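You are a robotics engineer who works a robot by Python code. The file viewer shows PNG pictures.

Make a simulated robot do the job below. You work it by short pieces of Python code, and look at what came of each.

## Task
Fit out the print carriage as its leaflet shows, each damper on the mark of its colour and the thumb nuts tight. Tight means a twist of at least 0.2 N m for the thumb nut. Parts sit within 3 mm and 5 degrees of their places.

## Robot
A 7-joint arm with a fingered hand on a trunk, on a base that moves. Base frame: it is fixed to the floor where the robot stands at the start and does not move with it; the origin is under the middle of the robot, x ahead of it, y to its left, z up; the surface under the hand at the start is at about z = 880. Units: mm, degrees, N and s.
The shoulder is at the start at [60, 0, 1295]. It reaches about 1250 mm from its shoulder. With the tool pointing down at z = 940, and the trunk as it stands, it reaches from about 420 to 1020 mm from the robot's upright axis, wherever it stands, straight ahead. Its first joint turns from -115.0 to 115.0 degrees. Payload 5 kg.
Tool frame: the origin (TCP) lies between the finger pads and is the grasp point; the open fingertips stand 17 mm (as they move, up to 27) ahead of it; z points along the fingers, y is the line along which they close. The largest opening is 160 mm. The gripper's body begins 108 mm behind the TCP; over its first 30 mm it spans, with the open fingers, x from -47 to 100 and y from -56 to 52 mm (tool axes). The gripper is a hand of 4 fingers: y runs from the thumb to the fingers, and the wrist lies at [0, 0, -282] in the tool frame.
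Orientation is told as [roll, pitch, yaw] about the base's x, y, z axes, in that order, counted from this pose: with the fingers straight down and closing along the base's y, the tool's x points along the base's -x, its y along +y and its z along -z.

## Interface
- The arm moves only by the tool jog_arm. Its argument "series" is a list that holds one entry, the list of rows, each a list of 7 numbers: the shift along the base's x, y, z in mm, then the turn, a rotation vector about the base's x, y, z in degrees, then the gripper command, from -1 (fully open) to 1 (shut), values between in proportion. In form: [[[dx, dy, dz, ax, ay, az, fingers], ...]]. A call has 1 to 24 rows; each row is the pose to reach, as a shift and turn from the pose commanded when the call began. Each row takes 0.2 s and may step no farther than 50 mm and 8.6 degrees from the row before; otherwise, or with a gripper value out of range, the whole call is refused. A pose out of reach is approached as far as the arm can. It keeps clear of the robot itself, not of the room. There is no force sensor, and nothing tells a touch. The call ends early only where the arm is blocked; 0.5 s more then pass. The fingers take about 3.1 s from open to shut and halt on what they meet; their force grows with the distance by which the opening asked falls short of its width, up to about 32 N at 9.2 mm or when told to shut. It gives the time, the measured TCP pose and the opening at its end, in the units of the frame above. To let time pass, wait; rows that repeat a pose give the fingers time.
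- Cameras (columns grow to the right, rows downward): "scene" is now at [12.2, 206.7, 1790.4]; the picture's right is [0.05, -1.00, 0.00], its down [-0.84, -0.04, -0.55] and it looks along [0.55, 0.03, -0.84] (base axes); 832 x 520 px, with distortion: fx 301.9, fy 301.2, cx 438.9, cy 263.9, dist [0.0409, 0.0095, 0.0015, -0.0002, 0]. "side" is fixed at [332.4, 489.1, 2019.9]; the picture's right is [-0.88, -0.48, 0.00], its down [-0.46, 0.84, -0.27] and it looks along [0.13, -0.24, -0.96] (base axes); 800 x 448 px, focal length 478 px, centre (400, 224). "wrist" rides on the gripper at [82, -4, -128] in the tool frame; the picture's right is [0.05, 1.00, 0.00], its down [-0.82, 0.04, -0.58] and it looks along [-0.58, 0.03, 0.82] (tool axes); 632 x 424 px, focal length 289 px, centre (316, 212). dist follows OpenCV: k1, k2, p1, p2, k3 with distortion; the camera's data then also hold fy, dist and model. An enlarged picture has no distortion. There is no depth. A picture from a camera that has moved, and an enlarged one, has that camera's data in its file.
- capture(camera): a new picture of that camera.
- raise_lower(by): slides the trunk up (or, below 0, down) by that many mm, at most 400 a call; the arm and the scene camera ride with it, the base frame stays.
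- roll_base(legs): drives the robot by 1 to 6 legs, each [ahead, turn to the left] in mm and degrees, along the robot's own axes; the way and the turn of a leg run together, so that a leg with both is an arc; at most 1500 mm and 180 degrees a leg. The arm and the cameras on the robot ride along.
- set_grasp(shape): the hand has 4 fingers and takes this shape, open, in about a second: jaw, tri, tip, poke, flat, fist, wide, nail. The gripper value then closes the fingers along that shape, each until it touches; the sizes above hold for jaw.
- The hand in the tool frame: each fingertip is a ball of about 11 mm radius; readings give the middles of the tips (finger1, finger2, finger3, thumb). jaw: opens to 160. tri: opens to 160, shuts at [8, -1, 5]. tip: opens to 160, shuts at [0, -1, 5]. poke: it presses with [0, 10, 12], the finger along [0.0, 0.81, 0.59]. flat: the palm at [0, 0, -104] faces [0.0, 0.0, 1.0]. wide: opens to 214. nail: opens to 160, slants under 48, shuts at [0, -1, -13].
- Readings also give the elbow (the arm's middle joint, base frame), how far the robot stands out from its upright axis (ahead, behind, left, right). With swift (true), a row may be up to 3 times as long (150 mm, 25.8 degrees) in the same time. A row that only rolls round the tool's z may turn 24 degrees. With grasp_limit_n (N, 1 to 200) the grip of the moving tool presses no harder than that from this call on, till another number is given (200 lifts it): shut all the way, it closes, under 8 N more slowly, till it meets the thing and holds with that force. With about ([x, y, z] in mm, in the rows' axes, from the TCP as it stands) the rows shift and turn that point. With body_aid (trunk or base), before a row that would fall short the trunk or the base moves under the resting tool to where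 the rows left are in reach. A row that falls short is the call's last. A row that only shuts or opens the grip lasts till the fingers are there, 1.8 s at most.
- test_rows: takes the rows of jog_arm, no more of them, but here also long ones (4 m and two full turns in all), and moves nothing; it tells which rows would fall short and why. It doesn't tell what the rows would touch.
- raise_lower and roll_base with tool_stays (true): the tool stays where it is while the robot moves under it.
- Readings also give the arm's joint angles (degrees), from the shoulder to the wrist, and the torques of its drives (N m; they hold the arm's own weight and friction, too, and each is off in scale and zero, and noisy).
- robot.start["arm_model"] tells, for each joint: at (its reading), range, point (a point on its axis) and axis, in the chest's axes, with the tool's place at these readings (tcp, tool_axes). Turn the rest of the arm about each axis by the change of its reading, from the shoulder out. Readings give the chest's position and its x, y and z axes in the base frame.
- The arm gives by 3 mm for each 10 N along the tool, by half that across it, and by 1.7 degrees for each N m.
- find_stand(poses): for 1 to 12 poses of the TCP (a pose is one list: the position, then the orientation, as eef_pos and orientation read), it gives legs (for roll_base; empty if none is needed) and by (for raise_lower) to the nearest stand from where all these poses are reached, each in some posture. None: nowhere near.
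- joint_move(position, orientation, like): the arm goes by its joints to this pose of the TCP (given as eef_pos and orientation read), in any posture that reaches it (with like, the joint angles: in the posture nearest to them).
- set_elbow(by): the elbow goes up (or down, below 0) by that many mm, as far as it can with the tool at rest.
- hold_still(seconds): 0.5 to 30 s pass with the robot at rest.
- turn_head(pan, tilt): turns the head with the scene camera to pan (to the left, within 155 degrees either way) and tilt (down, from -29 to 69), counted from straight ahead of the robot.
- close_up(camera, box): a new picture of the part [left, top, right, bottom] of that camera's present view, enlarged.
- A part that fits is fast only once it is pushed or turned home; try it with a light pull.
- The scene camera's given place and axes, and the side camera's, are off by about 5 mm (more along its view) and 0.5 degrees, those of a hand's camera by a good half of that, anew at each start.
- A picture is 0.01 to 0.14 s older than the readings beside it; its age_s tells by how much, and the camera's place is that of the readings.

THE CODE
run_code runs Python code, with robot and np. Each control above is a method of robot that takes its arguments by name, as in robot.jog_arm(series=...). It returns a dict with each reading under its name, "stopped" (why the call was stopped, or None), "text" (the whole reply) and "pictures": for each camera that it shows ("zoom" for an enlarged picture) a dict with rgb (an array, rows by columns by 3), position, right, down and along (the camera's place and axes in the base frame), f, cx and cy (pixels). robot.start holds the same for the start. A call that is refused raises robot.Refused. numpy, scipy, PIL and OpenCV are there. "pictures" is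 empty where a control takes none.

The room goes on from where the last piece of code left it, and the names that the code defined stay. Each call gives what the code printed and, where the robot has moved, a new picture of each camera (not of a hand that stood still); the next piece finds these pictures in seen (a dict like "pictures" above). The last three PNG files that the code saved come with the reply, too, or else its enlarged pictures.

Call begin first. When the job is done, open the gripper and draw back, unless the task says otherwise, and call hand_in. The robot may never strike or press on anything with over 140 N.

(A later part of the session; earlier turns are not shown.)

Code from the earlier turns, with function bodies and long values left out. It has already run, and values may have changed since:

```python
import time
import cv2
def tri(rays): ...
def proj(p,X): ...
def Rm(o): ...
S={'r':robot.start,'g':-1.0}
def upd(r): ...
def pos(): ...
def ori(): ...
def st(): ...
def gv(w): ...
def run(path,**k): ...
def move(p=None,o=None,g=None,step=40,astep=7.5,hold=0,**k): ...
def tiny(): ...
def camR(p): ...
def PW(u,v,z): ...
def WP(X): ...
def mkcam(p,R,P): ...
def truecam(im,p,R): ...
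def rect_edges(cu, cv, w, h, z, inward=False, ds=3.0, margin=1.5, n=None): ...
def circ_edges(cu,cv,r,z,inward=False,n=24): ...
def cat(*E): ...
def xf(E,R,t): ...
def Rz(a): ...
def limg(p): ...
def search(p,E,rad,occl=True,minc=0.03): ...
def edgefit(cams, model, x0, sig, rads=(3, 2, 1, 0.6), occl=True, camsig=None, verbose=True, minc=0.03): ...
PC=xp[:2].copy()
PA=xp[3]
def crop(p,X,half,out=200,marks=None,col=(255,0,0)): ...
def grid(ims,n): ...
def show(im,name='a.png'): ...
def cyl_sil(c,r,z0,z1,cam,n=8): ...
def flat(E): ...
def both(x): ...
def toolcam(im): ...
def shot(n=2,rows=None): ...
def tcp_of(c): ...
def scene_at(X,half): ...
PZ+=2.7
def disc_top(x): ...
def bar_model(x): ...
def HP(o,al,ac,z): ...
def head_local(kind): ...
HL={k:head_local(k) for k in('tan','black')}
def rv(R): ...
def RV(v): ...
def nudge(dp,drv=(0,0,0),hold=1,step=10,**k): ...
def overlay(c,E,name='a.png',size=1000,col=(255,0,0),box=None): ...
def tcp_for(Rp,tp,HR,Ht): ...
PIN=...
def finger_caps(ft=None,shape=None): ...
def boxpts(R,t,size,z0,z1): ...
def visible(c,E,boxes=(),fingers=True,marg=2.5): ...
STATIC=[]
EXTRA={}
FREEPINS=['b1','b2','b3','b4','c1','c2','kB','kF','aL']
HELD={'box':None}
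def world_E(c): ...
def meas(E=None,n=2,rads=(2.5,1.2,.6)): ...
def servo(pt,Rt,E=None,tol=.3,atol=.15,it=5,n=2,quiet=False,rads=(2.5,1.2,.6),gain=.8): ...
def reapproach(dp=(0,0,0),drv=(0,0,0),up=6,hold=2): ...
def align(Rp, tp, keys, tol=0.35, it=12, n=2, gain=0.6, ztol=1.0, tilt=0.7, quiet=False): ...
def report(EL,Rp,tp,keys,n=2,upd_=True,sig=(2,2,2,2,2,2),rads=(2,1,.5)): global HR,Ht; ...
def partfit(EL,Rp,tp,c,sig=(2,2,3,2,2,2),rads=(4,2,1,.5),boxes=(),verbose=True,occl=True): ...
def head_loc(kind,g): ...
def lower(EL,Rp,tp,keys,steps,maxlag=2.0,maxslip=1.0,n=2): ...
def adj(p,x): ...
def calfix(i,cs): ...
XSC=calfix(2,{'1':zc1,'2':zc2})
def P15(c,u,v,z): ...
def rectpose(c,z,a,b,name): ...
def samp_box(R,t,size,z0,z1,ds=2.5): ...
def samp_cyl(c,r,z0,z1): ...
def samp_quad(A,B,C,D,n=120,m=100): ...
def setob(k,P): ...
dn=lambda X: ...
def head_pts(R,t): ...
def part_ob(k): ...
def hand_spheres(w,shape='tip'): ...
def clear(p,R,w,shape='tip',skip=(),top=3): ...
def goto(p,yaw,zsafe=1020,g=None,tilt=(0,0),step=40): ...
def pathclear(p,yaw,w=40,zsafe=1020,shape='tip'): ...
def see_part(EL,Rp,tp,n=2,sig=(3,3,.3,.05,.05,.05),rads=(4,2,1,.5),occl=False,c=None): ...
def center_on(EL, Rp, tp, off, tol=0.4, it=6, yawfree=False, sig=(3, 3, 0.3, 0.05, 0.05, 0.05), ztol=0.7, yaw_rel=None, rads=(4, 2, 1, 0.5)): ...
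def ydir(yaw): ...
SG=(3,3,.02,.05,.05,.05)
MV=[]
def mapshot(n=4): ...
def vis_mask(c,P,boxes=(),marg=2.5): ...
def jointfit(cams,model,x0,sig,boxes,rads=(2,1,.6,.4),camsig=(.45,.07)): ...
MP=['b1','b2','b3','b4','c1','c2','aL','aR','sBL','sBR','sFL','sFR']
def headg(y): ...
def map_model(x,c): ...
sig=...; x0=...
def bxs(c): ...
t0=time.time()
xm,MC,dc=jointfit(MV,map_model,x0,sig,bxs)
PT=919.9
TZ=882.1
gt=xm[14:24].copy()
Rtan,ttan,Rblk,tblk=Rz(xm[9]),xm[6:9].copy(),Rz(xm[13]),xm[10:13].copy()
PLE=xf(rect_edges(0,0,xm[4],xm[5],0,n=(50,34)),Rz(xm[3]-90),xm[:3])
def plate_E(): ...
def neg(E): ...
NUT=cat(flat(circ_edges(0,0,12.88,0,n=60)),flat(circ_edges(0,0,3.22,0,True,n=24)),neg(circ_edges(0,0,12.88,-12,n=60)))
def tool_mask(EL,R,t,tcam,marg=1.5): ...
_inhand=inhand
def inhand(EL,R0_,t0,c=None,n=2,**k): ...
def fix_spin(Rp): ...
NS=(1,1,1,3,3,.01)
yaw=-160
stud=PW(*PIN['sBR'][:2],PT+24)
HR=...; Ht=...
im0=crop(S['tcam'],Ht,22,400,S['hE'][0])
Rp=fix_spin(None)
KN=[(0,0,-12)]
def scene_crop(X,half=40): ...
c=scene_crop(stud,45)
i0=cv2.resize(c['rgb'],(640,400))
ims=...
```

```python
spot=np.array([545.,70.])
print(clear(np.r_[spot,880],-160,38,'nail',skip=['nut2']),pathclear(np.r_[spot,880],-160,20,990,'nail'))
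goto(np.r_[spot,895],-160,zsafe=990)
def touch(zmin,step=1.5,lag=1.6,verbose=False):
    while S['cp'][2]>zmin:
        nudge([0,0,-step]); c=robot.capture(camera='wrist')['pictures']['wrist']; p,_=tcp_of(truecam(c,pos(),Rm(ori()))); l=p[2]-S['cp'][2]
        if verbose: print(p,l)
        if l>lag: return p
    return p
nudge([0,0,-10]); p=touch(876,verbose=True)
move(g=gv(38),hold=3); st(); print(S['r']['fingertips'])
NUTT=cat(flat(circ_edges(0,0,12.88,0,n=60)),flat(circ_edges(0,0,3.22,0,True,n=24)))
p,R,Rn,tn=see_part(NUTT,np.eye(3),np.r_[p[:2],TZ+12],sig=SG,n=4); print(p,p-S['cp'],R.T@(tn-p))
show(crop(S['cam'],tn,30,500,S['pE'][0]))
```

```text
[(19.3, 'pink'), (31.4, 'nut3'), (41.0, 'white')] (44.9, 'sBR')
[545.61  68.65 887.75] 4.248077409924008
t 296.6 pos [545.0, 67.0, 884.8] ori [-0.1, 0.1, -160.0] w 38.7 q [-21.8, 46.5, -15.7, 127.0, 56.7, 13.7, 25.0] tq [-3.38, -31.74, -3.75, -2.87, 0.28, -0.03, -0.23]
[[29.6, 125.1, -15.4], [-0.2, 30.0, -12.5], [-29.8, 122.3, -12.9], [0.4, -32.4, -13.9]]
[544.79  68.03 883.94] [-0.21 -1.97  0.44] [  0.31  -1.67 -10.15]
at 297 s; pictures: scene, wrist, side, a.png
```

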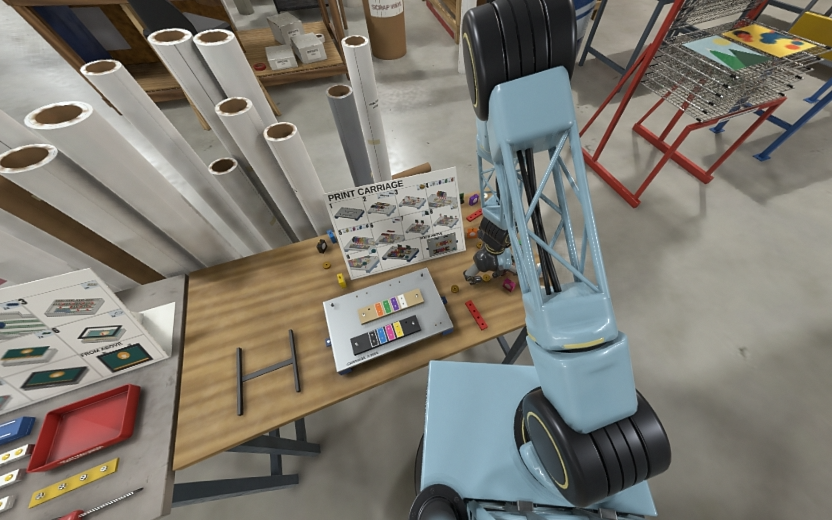

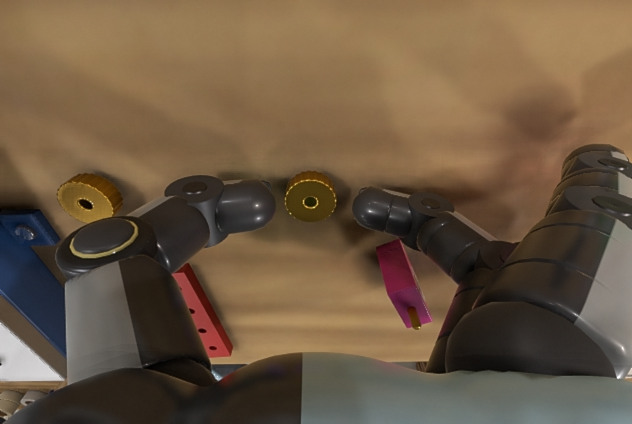

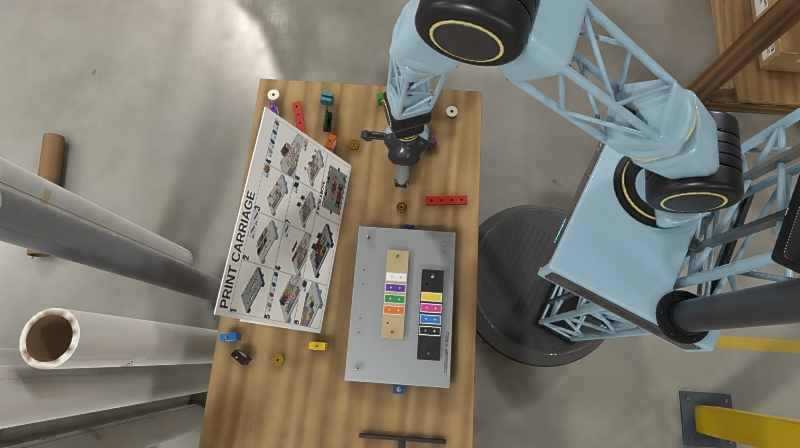

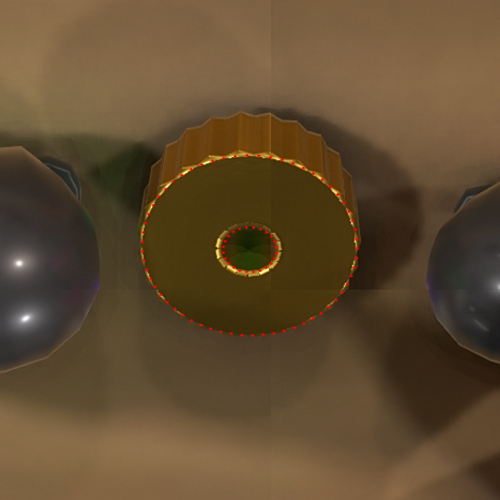

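```python
yaw=-160
p,R,Rn,tn=center_on(NUTT,np.eye(3),tn,ydir(yaw)*1.0+[0,0,-12],sig=SG,tol=.4,it=4)
p=touch(873,step=1.2,lag=1.3,verbose=True)
p,R,Rn,tn=see_part(NUTT,np.eye(3),tn,sig=SG,n=4); print(p,p-S['cp'],R.T@(tn-p))
def bore(c,X0,r=3.55):
    # ray to the middle of the nut's top
    x,inf=edgefit([c],lambda x: xf(NUTT,np.eye(3),x),X0,[2,2,.001],rads=(2,1,.5),occl=False,verbose=False); return x
HR=R.T@Rn; Ht=R.T@(tn-p)
move(g=gv(27),hold=2); print(S['r']['fingertips'],S['r']['gripper_width'])
move(g=gv(16),hold=4); print(S['r']['fingertips'],S['r']['gripper_width'])
NS=(1,1,.05,1.5,1.5,.01)
HR,Ht=inhand(NUT,HR,Ht,sig=NS,n=4); ims=[crop(S['tcam'],Ht,22,400,S['hE'][0])]
nudge([0,0,16],step=8); print(S['r']['fingertips'],S['r']['gripper_width'])
HR,Ht=inhand(NUT,HR,Ht,sig=NS,n=4); ims+=[crop(S['tcam'],Ht,22,400,S['hE'][0])]
show(np.hstack(ims))
```

```text
centred 4 [-0.68 -0.05  0.24] dyaw 0.0 part [544.12  68.91 894.09] inl 0.89
[545.06  68.03 882.03] 0.8847830404157548
[544.25  68.42 879.06] -0.8924891266082113
[544.67  67.42 878.32] -0.42990036026048983
[544.85  67.12 878.36] 0.814620142320905
[545.4   66.97 877.95] 1.599412422612886
[545.4   66.97 877.95] [ 0.04 -2.45  1.6 ] [  0.77  -2.19 -16.14]
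[[30.7, 117.3, -7.7], [0.0, 19.0, -13.2], [-29.9, 115.5, -5.6], [0.4, -24.0, -14.6]] 22.0
[[29.9, 111.3, -4.7], [-0.1, 19.5, -13.2], [-29.5, 113.2, -6.1], [0.6, -23.2, -14.9]] 19.7
in hand t [  1.02  -0.24 -16.13] tilt [   0.29    1.   -159.97] n 75 inl 0.80
[[29.5, 95.8, 3.9], [-0.1, 19.5, -13.2], [-30.4, 96.6, 4.5], [0.6, -23.2, -14.9]] 19.8
in hand t [  1.03  -0.23 -16.12] tilt [   0.3     0.11 -159.97] n 67 inl 0.82
at 305 s; pictures: scene, wrist, side, a.png
```

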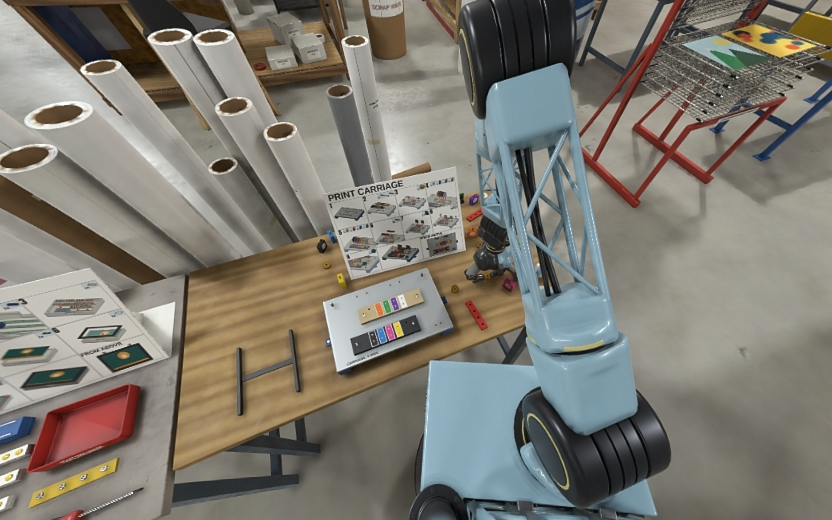

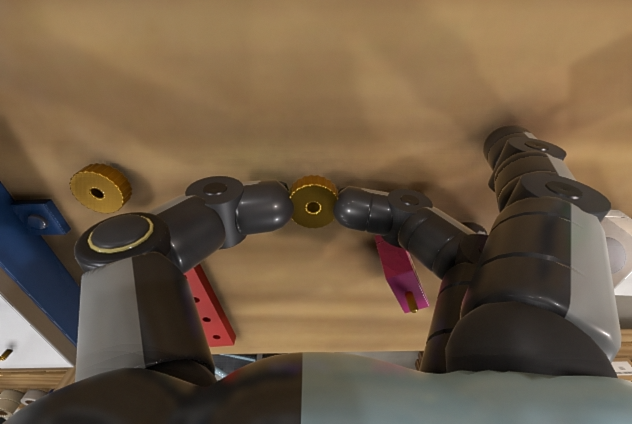

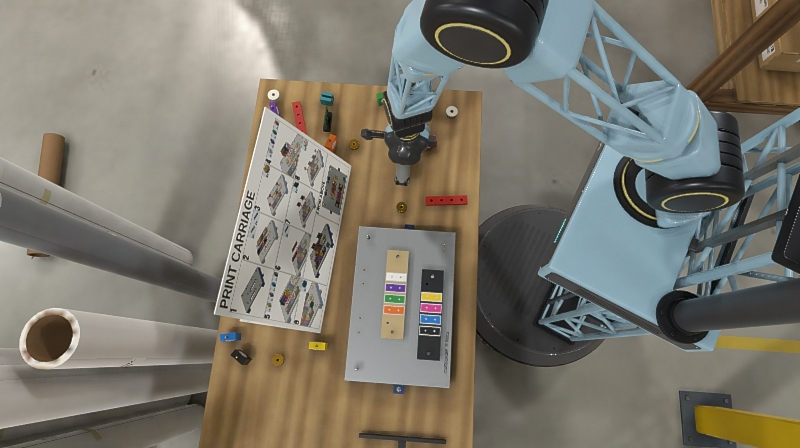

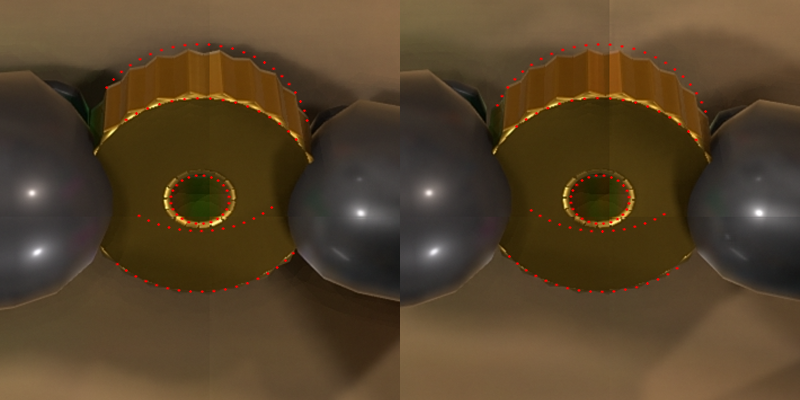

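```python
NUT=cat(NUTT,neg(circ_edges(0,0,12.88,-10.6,n=60)))
HR,Ht=inhand(NUT,HR,Ht,sig=NS,n=4)
goto(stud+[0,0,6],-150,zsafe=990)
HR,Ht=inhand(NUT,HR,Ht,sig=NS,n=4)
Rp=fix_spin(None); KN=[(0,0,-11)]
align(Rp,stud+[0,0,11+3],KN,tol=.3,tilt=1.5)
def scene_check(EL,Rp,tp,half=60,sig=(1.5,1.5,.001)):
    c=adj(scene_at(tp,half),XSC)
    E=cat(*[e for e in EXTRA.values()]); p,R=tcp_of(S['cam'])
    C=hand_spheres(S['r']['gripper_width'],S['r']['shape']); Cw=p+C[:,:3]@R.T
    def msk(E):
        d=E[0]-c['position']; L=np.linalg.norm(d,axis=1); d/=L[:,None]; tt=(Cw-c['position'])@d.T
        dist=np.sqrt(np.maximum(((Cw-c['position'])**2).sum(1)[:,None]-tt**2,0)); ok=~((dist<C[:,3:]*np.where(C[:,3:]>15,.75,1.1))&(tt<L[None]+5)).any(0); return tuple(a[ok] for a in E)
    E=msk(E); x,inf=edgefit([c],lambda x:(E[0]+[x[0],x[1],0],E[1],E[2]),[0,0],[4,4],rads=(5,3,2,1,.7),verbose=False); print('scene shift',x,inf['n'],inf['inl'])
    c=mkcam(c,camR(c),c['position']-[x[0],x[1],0]); Ep=msk(xf(EL,Rp,tp))
    y,inf=edgefit([c],lambda x:(Ep[0]+x,Ep[1],Ep[2]),[0,0,0],sig,rads=(2,1,.7),verbose=False); print('part shift',y,inf['n'],inf['inl'])
    X,e=tri([(c['position'],(tp+y-c['position'])/np.linalg.norm(tp+y-c['position'])),(S['cam']['position'],(tp-S['cam']['position'])/np.linalg.norm(tp-S['cam']['position']))])
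    print('two-view correction',X-tp,np.round(e,2),'tool',R.T@(X-tp))
    return X,overlay(c,np.vstack([E[0],Ep[0]+y]),None,900)
p,R=meas(n=4); X,im=scene_check(NUTT,R@HR,p+R@Ht); print(X-stud); show(im)
```

```text
in hand t [  1.04  -0.29 -16.11] tilt [   0.37    0.79 -159.97] n 80 inl 0.81
in hand t [  2.71  -1.   -16.1 ] tilt [   2.45   -1.36 -159.94] n 73 inl 0.68
align 2 it True err [ 0.15 -0.01 -0.27] rot [ 0.51 -0.11 -0.03] n 371 inl 0.97
scene shift [-0.85 -0.66] 92 0.8804347826086957
part shift [-2.2  -1.06 -0.  ] 45 0.6222222222222222
two-view correction [-1.13 -0.76 -2.12] [0.06 0.06] tool [-1.41  0.11  2.08]
[-1.25 -0.65 12.17]
at 311 s; pictures: scene, wrist, side, a.png
```

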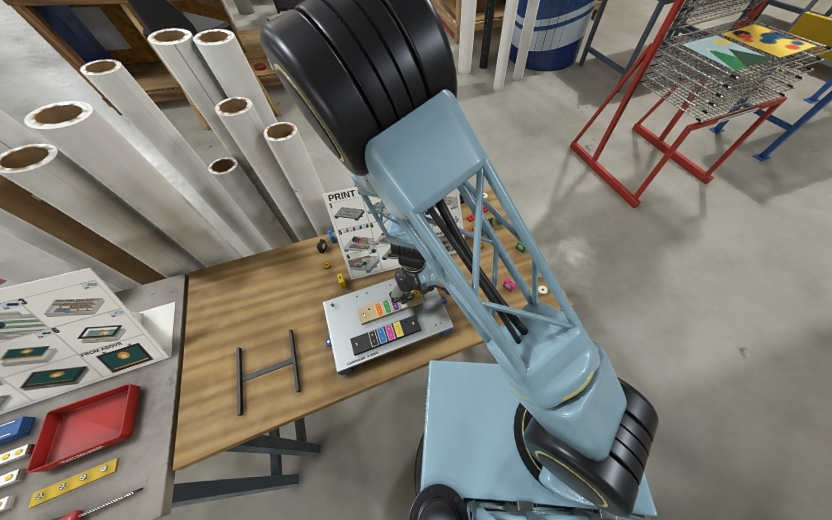

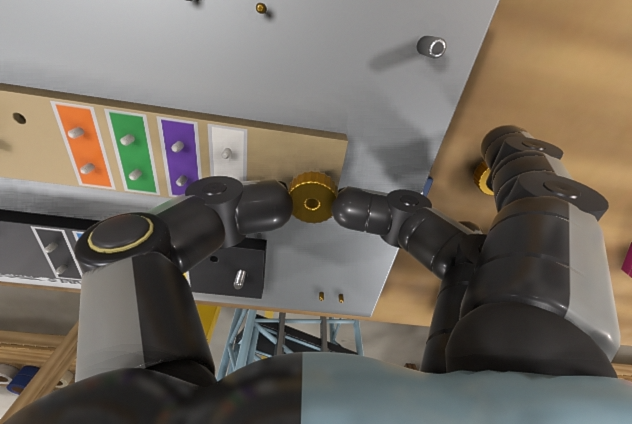

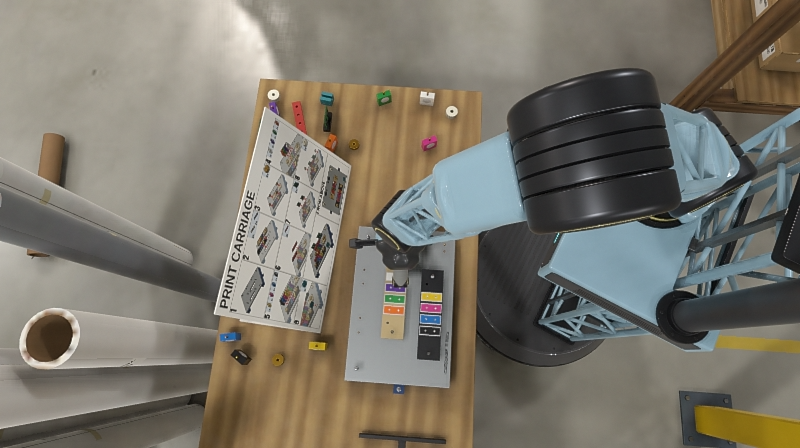

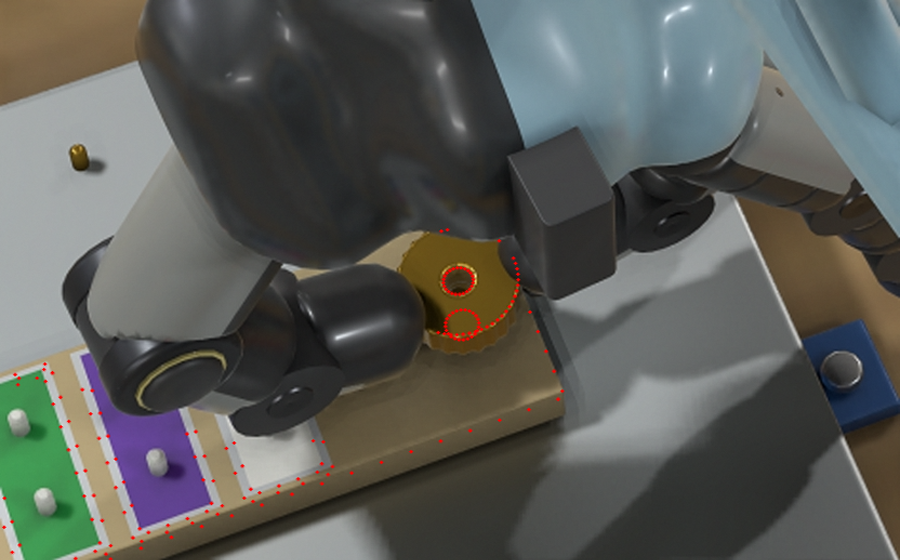

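```python
Ht=R.T@(X-p); print(Ht)
HR,Ht=inhand(NUT,HR,Ht,sig=(1,1,.05,3,3,.01),n=4); ims=[crop(S['tcam'],Ht,22,400,S['hE'][0])]
Rp=fix_spin(None)
align(Rp,stud+[0,0,11+1.5],KN,tol=.3,tilt=2.5)
NS2=(.5,.5,.3,3,3,.01)
for i in range(4):
    nudge([0,0,-1.2]); e,lag=report(NUT,Rp,stud+[0,0,11],KN,n=4,sig=NS2)
    if lag[2]>1.2: break
ims+=[crop(S['tcam'],Ht,22,400,S['hE'][0])]
p,R=tcp_of(S['cam']); X,im=scene_check(NUTT,R@HR,p+R@Ht); print(X-stud)
show(np.hstack(ims+[im[100:500,250:650]]))
```

```text
[  1.3   -0.9  -14.02]
in hand t [  1.63  -1.04 -14.02] tilt [  -5.19   -2.2  -159.82] n 75 inl 0.69
align 3 it True err [-0.08 -0.08  0.14] rot [ 0.02  0.65 -0.03] n 384 inl 0.94
off(u,v,z) [ 0.13  0.81 -0.52] rot [-0.27 -2.25  0.05] | slip [0.13 0.02 0.35] [-1.04  1.2   0.  ] | lag [ 0.57 -0.14 -0.15] inl 0.93 0.80
off(u,v,z) [ 0.4   0.29 -1.64] rot [ 0.18 -2.99  0.01] | slip [-0.17  0.02  0.24] [0.03 0.84 0.  ] | lag [ 0.23 -0.59  0.16] inl 0.95 0.85
off(u,v,z) [ 0.12  0.82 -3.63] rot [ 0.07 -0.78  0.02] | slip [0.15 0.15 0.16] [ 1.01 -1.89  0.  ] | lag [ 0.8  -0.04 -0.44] inl 0.95 0.80
off(u,v,z) [ 0.14  0.68 -3.86] rot [ 0.19 -0.66  0.02] | slip [0.09 0.   0.18] [ 0.09 -0.1   0.  ] | lag [ 0.64 -0.17  0.71] inl 0.96 0.84
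scene shift [0.55 0.05] 113 0.9203539823008849
part shift [-0.93 -0.61  0.  ] 62 0.7580645161290323
two-view correction [-0.52 -0.41 -0.87] [0.11 0.11] tool [-0.62  0.13  0.9 ]
[ 0.02 -0.3   6.27]
at 315 s; pictures: scene, wrist, side, a.png
```

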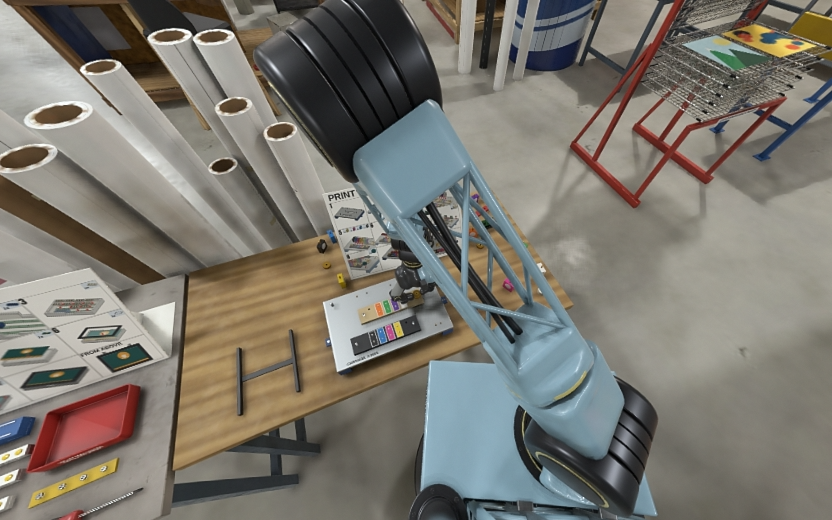

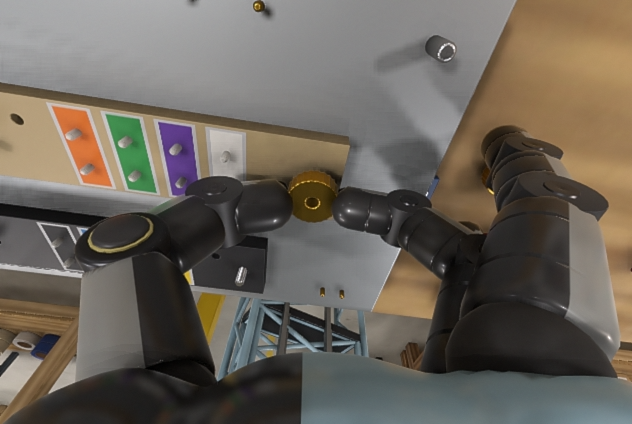

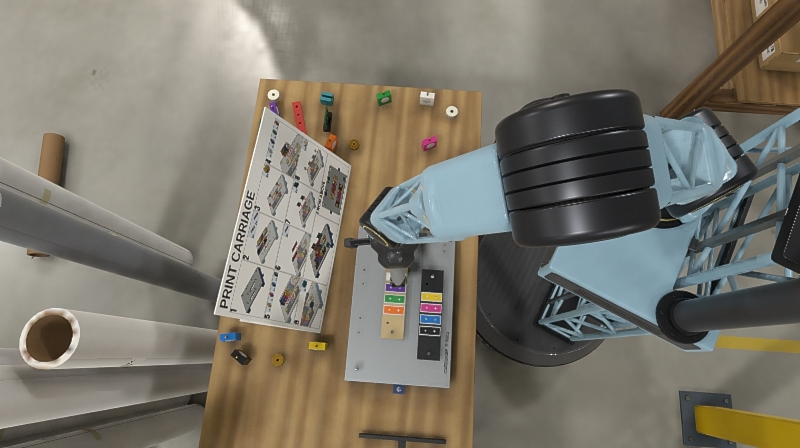

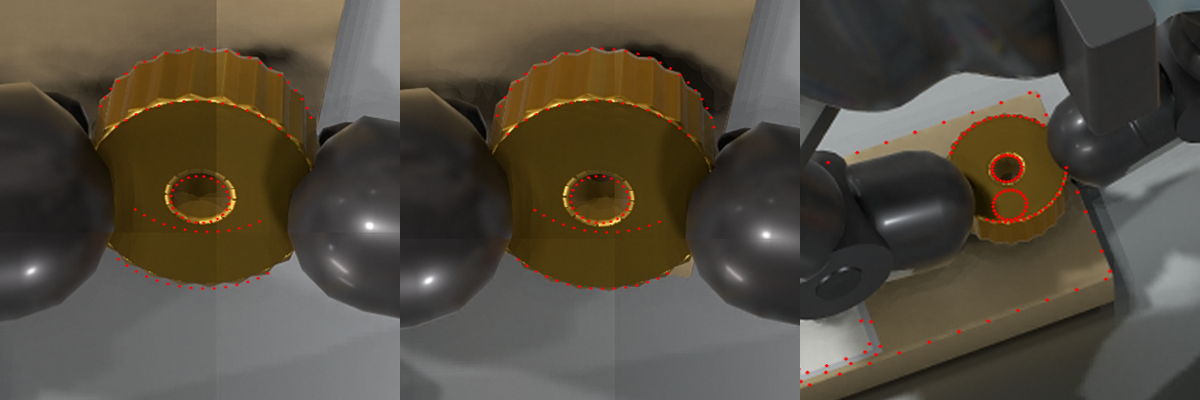

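```python
Ht=R.T@(X-p)
for i in range(4):
    nudge([0,0,-1.0]); e,lag=report(NUT,Rp,stud+[0,0,11],KN,n=4,sig=NS2)
    if lag[2]>2: break
move(g=gv(38),hold=3); HELD['box']=None
nudge([0,0,20]); move(o=[0,0,-150],hold=1)
def nut_height(stud,z0,n=4,R_=None):
    p,R=meas(n=n); c=S['cam']; tp=np.r_[stud[:2],z0]
    Rn,tn=partfit(NUT,np.eye(3),tp,c,sig=(.15,.15,5,2,2,.01),rads=(4,2,1,.5),verbose=False)
    print('nut top above head %.2f'%(tn[2]-PT-12),'lat',(tn-tp)[:2],'tilt',rv(Rn)[:2],'inl %.2f'%S['pinf']['inl']); return tn
tn=nut_height(stud,stud[2]+5); show(crop(S['cam'],tn,25,500,S['pE'][0]))
```

```text
off(u,v,z) [ 0.42 -0.38 -5.23] rot [-0.86 -0.29  0.05] | slip [-0.29  0.17 -0.18] [-0.7  -0.85  0.  ] | lag [0.55 0.04 1.03] inl 0.95 0.88
off(u,v,z) [ 0.15 -0.52 -5.5 ] rot [-0.03  0.02  0.02] | slip [-0.13 -0.12 -0.22] [ 0.91  0.13 -0.  ] | lag [0.54 0.02 1.53] inl 0.96 0.91
off(u,v,z) [ 0.28 -0.69 -5.72] rot [-0.34  0.16  0.05] | slip [-0.09  0.05 -0.17] [-0.19 -0.3  -0.  ] | lag [ 0.52 -0.02  2.13] inl 0.95 0.94
nut top above head 18.37 lat [ 0.01 -0.12] tilt [-0.48 -0.03] inl 0.85
at 321 s; pictures: scene, wrist, side, a.png
```

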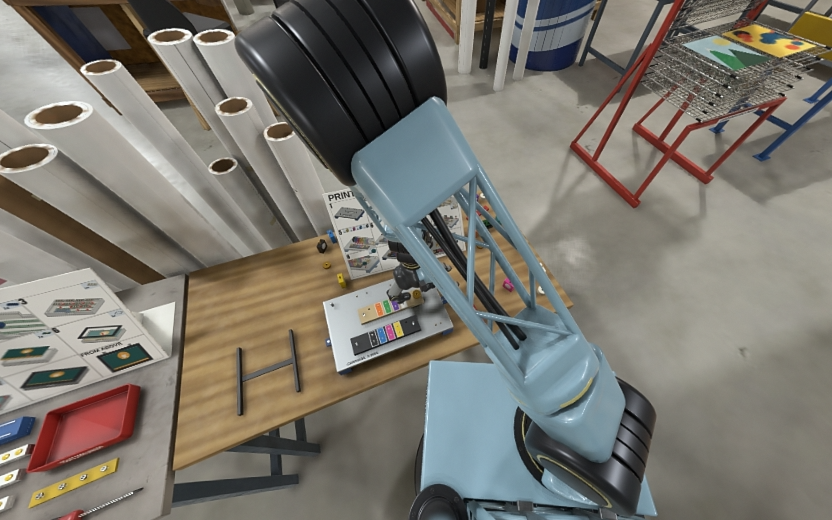

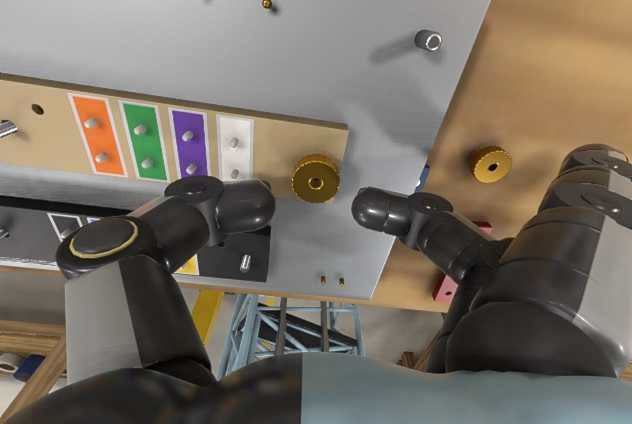

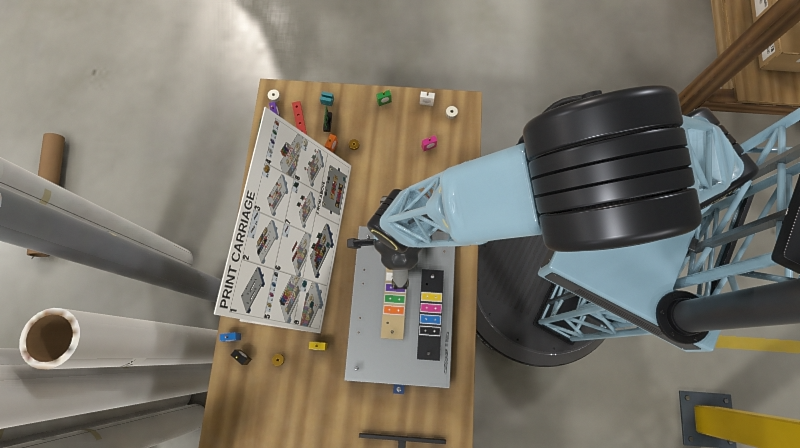

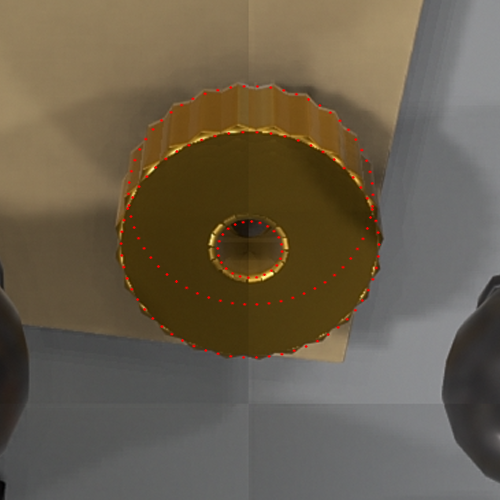

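```python
nudge([0,0,40],step=20); upd(robot.set_grasp(shape='jaw')); S['g']=-1
HT=PT+12
def nutpose(stud,yaw,z,off=(0,-1.0)):
    R=Rm([0,0,yaw]); return np.r_[stud[:2]-(R@[off[0],off[1],0])[:2],z],R
def tq7(n=6):
    v=[]
    for i in range(n): upd(robot.hold_still(seconds=.5)); v.append(S['r']['joint torques'][6])
    return float(np.mean(v))
move(np.r_[stud[:2],1010],g=gv(38)); move(o=110)
zt=HT+20.5
print([(y,clear(np.r_[stud[:2],zt],y,38,'jaw',skip=['sBR'],top=1)[0]) for y in range(110,-200,-30)])
pt,Rt=nutpose(stud,110,zt+18); move(pt,Rt,step=20,hold=1); servo(pt,Rt,tol=.5,atol=.5,it=2,quiet=True)
nudge([0,0,-18],step=6); pt,Rt=nutpose(stud,110,zt); p,R=servo(pt,Rt,tol=.4,atol=.5,it=4)
print('free',tq7())
move(g=1,hold=5,grasp_limit_n=12); st(); print(S['r']['fingertips'])
p,R=meas(n=4); print(p-pt); show(crop(S['cam'],np.r_[stud[:2],HT+18.4],50,600))
```

```text
[(110, (1.9, 'tan')), (80, (-3.6, 'tan')), (50, (-1.8, 'tan')), (20, (1.7, 'tan')), (-10, (-3.6, 'tan')), (-40, (-2.3, 'tan')), (-70, (2.2, 'tan')), (-100, (1.3, 'tan')), (-130, (1.3, 'tan')), (-160, (1.2, 'tan')), (-190, (1.2, 'tan'))]
 err [-0.31 -0.31 -0.57] [-0.08 -0.01  0.02] n 413 inl 0.95 dc [-0.32 -0.07 -0.02]
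free -0.3333333333333333
t 339.6 pos [442.2, 297.7, 952.1] ori [-0.1, -0.1, 110.0] w 13.6 q [-18.2, 38.7, 22.7, 129.8, -46.4, 19.5, -119.0] tq [-3.33, -28.82, 6.14, -2.19, 0.59, 0.77, -0.3]
[[29.0, 1.9, 3.4], [0.2, 22.3, 6.1], [-30.4, 5.3, 3.4], [-0.6, -23.5, 2.8]]
[1.24 0.56 0.42]
at 340 s; pictures: scene, wrist, side, a.png
```

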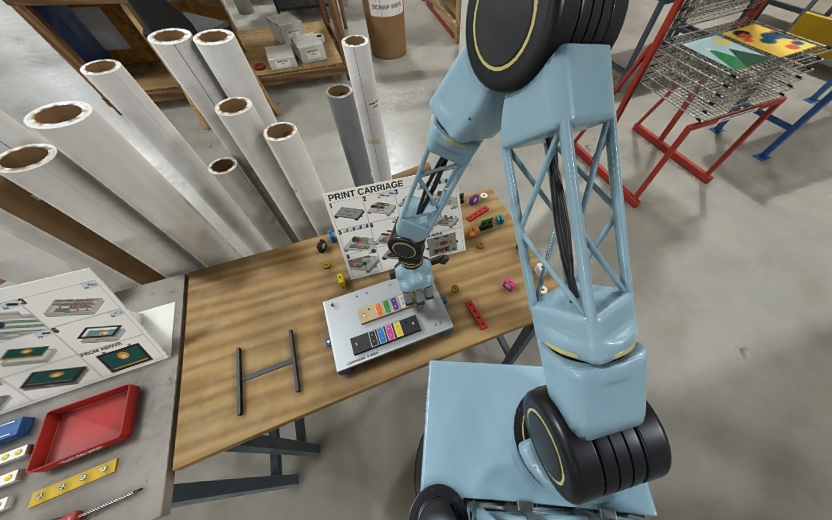

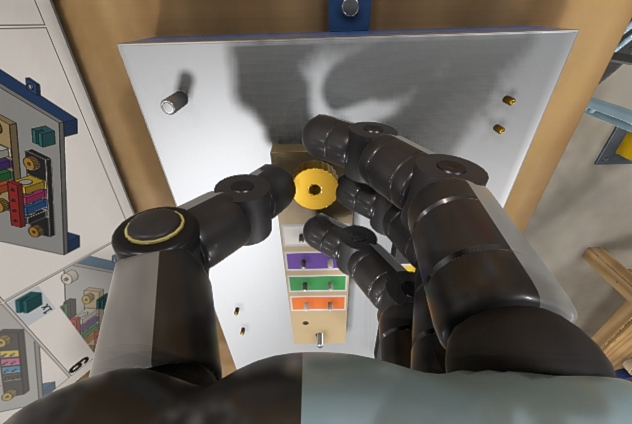

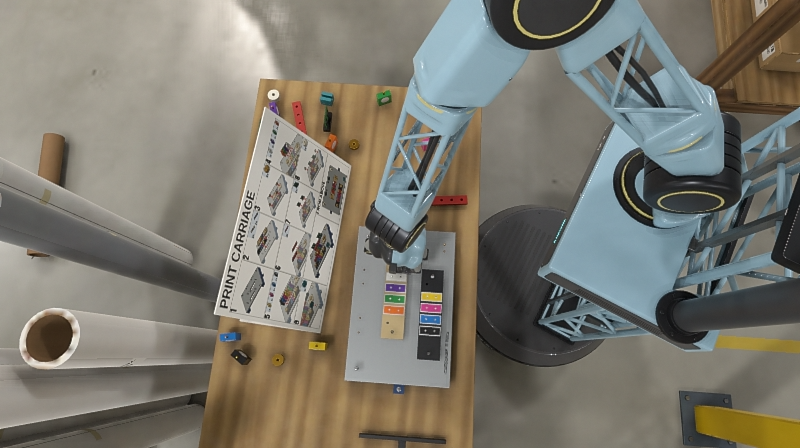

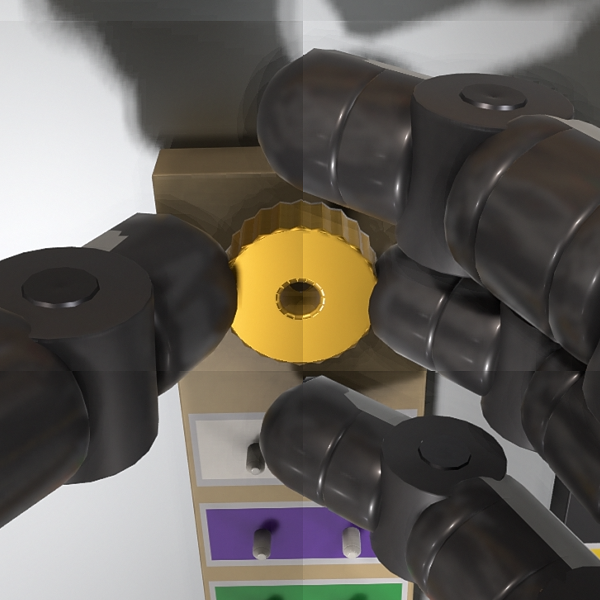

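```python
def turn(stud,y0,y1,z0,z1,dcorr,step=8,**k):
    n=int(np.ceil(abs(y1-y0)/step)); path=[]
    for i in range(1,n+1):
        pt,Rt=nutpose(stud,y0+(y1-y0)*i/n,z0+(z1-z0)*i/n); path.append((pt+dcorr,Rt,S['g']))
    r=run(path,**k); S['yaw']=y1; return r
def wrap(a): return (a+180)%360-180
dc_=np.zeros(3); y=110
for i in range(5):
    turn(stud,y,y-60,zt,zt,dc_); y-=60
    pt,Rt=nutpose(stud,y,zt); r=S['r']; print(y,'lag %.2f'%wrap(ori()[2]-y),'tq',r['joint torques'][4:],'dp',pos()-pt,'q7',r['joint angles'][6],np.array(r['fingertips'])[[1,3]].ravel())
move(g=gv(38),hold=3); nudge([0,0,14])
tn=nut_height(stud,HT+17.5); show(crop(S['cam'],tn,25,400,S['pE'][0]))
```

```text
50 lag -0.10 tq [0.78, 0.76, -0.34] dp [ 0.87 -0.68  1.3 ] q7 -79.3 [  0.1  20.6   5.9   0.3 -22.5   3.8]
-10 lag -0.20 tq [0.64, 0.09, -0.3] dp [-0.57 -1.53  1.2 ] q7 -44.6 [ -0.1  22.    5.8   0.1 -22.    4.1]
-70 lag -0.10 tq [0.2, -1.02, -0.19] dp [-1.84  0.12  0.2 ] q7 -7.2 [ -0.2  21.9   6.6   0.1 -22.    4.1]
-130 lag -0.20 tq [0.08, -0.85, -0.32] dp [-1.37  1.2  -0.2 ] q7 31.8 [  0.6  21.3   6.3  -0.5 -22.9   3.8]
-190 lag -0.10 tq [-0.17, -0.48, -0.17] dp [-0.43  1.74 -0.1 ] q7 80.3 [  0.6  21.3   6.3  -0.5 -22.9   3.8]
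nut top above head 17.74 lat [ 0.12 -0.03] tilt [-0.41  0.08] inl 0.89
at 352 s; pictures: scene, wrist, side, a.png
```

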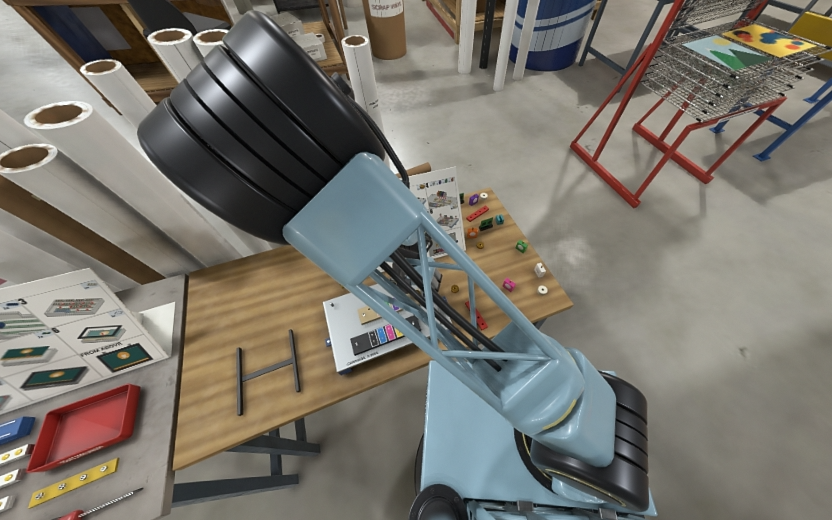

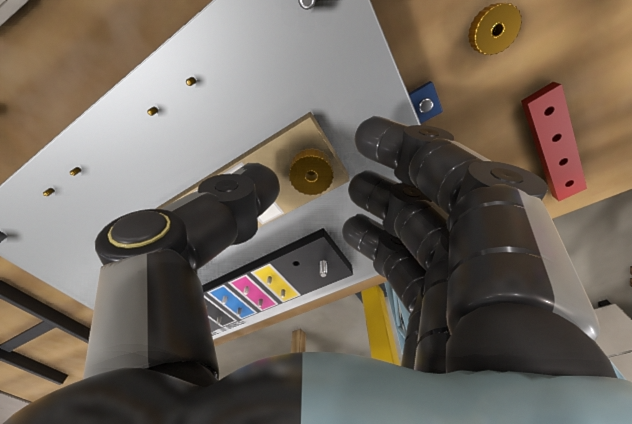

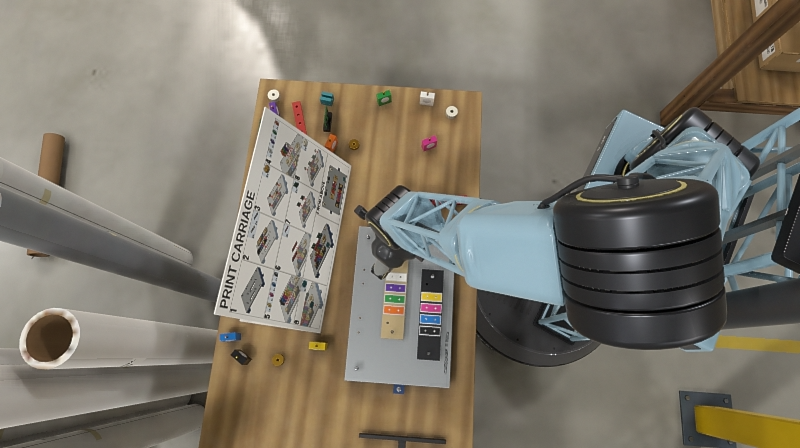

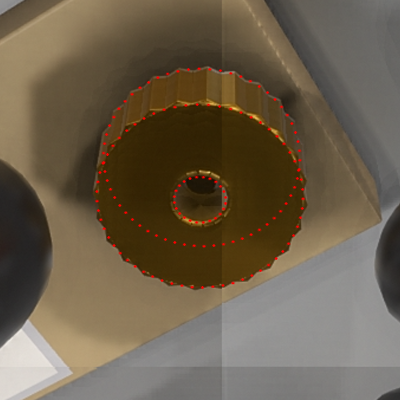

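```python
OFF=(0,.7)
def nutpose(stud,yaw,z,off=None):
    off=OFF if off is None else off
    R=Rm([0,0,yaw]); return np.r_[stud[:2]-(R@[off[0],off[1],0])[:2],z],R
def spin_to(stud,y1,z):
    y0=S['yaw']; pt,Rt=nutpose(stud,y0,z); move(pt,Rt,step=15)
    n=int(np.ceil(abs(y1-y0)/8.4)); 
    if n: run([(*nutpose(stud,y0+(y1-y0)*i/n,z),S['g']) for i in range(1,n+1)])
    S['yaw']=y1
def stroke(stud,y0,y1,zt,F=12,chunk=60,tmax=.18,w=38,measure=True,z0=None):
    spin_to(stud,y0,zt+15)
    pt,Rt=nutpose(stud,y0,zt); move(pt,Rt,step=6,hold=1)
    move(g=1,hold=5,grasp_limit_n=F); y=y0; log=[]; ft0=np.array(S['r']['fingertips']); gap0=ft0[1,1]-ft0[3,1]-24; hit=False
    while y>y1+.1:
        y2=max(y1,y-chunk); turn(stud,y,y2,zt,zt,np.zeros(3)); y=y2; r=S['r']; ft=np.array(r['fingertips'])
        log.append((r['joint torques'][6],round(wrap(ori()[2]-y),1),round(pos()[2]-zt,1),round(ft[1,1]-ft[3,1]-24,1)))
        if r['joint torques'][6]>-.28+tmax+.1 and tq7(4)>-.28+tmax: hit=True; break
        if log[-1][3]<15: break
    print('gap %.1f'%gap0,'y',y,log,'HIT' if hit else '')
    return y,hit
def release(stud,z0,w=38):
    move(g=gv(w),hold=3); nudge([0,0,15]); return nut_height(stud,z0)
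t0=time.time()
for i in range(4):
    y,hit=stroke(stud,110,-200,HT+19.0)
    tn=release(stud,tn[2]-.7)
    if hit: break
print(time.time()-t0); tiny()
```

```text
gap 21.9 y -200 [(-0.31, np.float64(0.1), np.float64(0.7), np.float64(21.4)), (-0.27, np.float64(-0.1), np.float64(0.4), np.float64(21.4)), (-0.3, np.float64(-0.3), np.float64(0.2), np.float64(19.7)), (-0.37, np.float64(-0.1), np.float64(0.1), np.float64(18.4)), (-0.31, np.float64(-0.2), np.float64(0.9), np.float64(19.5)), (-0.18, np.float64(-0.4), np.float64(0.8), np.float64(19.5))] 
nut top above head 16.95 lat [ 0.1  -0.06] tilt [-0.26  0.29] inl 0.87
gap 20.1 y -200 [(-0.41, np.float64(-0.2), np.float64(-0.4), np.float64(20.7)), (-0.3, np.float64(-0.1), np.float64(0.4), np.float64(19.9)), (-0.22, np.float64(-0.3), np.float64(1.0), np.float64(19.9)), (-0.43, np.float64(0.0), np.float64(0.3), np.float64(20.8)), (-0.12, np.float64(0.2), np.float64(-0.8), np.float64(20.1)), (0.06, np.float64(0.1), np.float64(0.0), np.float64(21.1))] HIT
nut top above head 15.82 lat [0.07 0.01] tilt [0.62 0.35] inl 0.84
158.97142505645752
at 406 s; pictures: scene, wrist, side, t.png
```

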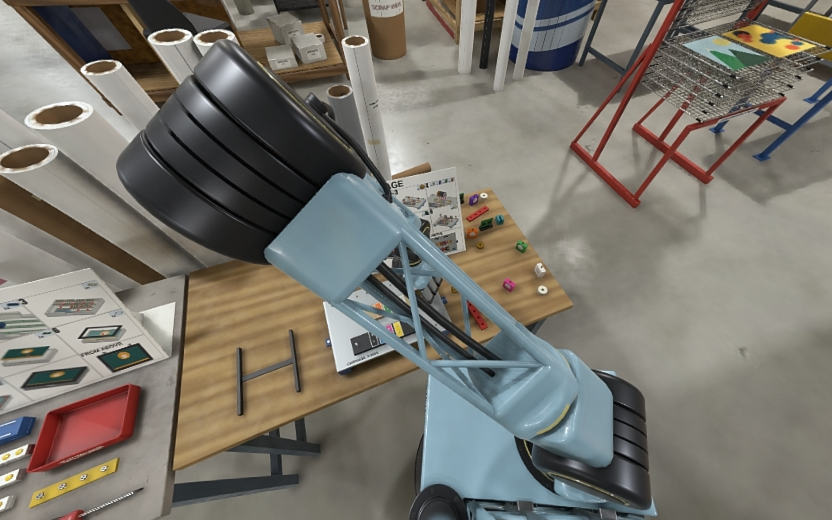

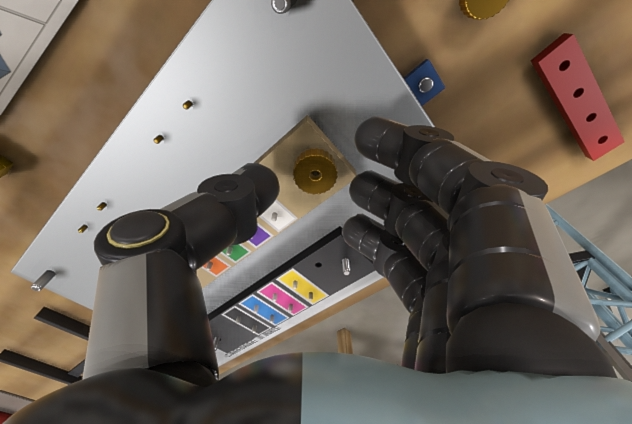

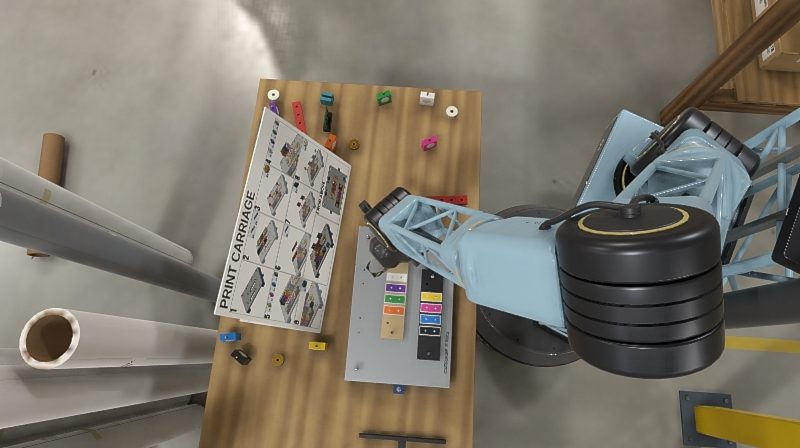

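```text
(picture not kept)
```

```python
def stroke(stud,y0,y1,zt,F=12,chunk=60,tmax=.18,stop=True):
    spin_to(stud,y0,zt+15)
    pt,Rt=nutpose(stud,y0,zt); move(pt,Rt,step=6,hold=1)
    move(g=1,hold=5,grasp_limit_n=F); y=y0; log=[]; ft0=np.array(S['r']['fingertips']); gap0=ft0[1,1]-ft0[3,1]-24; hit=False
    while y>y1+.1:
        y2=max(y1,y-chunk); turn(stud,y,y2,zt,zt,np.zeros(3)); y=y2; r=S['r']; ft=np.array(r['fingertips']); gap=ft[1,1]-ft[3,1]-24; t=r['joint torques'][6]
        if t>-.28+tmax+.05: t=tq7(4); hit=t>-.28+tmax
        log.append('%d: tq %.2f lag %.1f dz %.1f gap %.1f'%(y,t+.28,wrap(ori()[2]-y),pos()[2]-zt,gap))
        if (hit and stop) or gap<14: break
    print('gap %.1f |'%gap0,' | '.join(log),'HIT' if hit else '')
    return y,hit
for i in range(3):
    y,hit=stroke(stud,110,-190,HT+18.8,stop=False)
    if i==2: p,R=meas(n=4); im=crop(S['cam'],tn,40,450)
    tn=release(stud,tn[2]-.8)
show(np.hstack([im,crop(S['cam'],tn,25,450,S['pE'][0])]))
```

```text
gap 18.7 | 50: tq 0.00 lag 0.0 dz -0.9 gap 18.9 | -10: tq 0.19 lag -0.5 dz 1.3 gap 19.1 | -70: tq -0.03 lag -0.1 dz 1.1 gap 18.2 | -130: tq -0.08 lag -0.2 dz 1.1 gap 18.2 | -190: tq 0.10 lag -0.3 dz -0.9 gap 19.3 
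nut top above head 15.28 lat [ 0.14 -0.1 ] tilt [-0.27  0.02] inl 0.86
gap 21.8 | 50: tq 0.05 lag -0.2 dz 0.1 gap 21.8 | -10: tq -0.04 lag 0.1 dz 0.3 gap 20.6 | -70: tq 0.02 lag -0.2 dz -0.5 gap 20.6 | -130: tq -0.09 lag -0.3 dz -0.3 gap 21.5 | -190: tq -0.08 lag -0.3 dz 0.2 gap 20.3 
nut top above head 14.60 lat [ 0.11 -0.09] tilt [0.13 0.25] inl 0.86
gap 19.0 | 50: tq -0.05 lag 0.0 dz -0.1 gap 19.5 | -10: tq -0.08 lag 0.0 dz 0.7 gap 19.5 | -70: tq 0.01 lag 0.0 dz 0.8 gap 19.1 | -130: tq 0.00 lag 0.0 dz 0.5 gap 19.6 | -190: tq 0.02 lag -0.2 dz 0.4 gap 20.2 
nut top above head 14.49 lat [ 0.12 -0.11] tilt [-0.25  0.1 ] inl 0.86
at 479 s; pictures: scene, wrist, side, a.png
```

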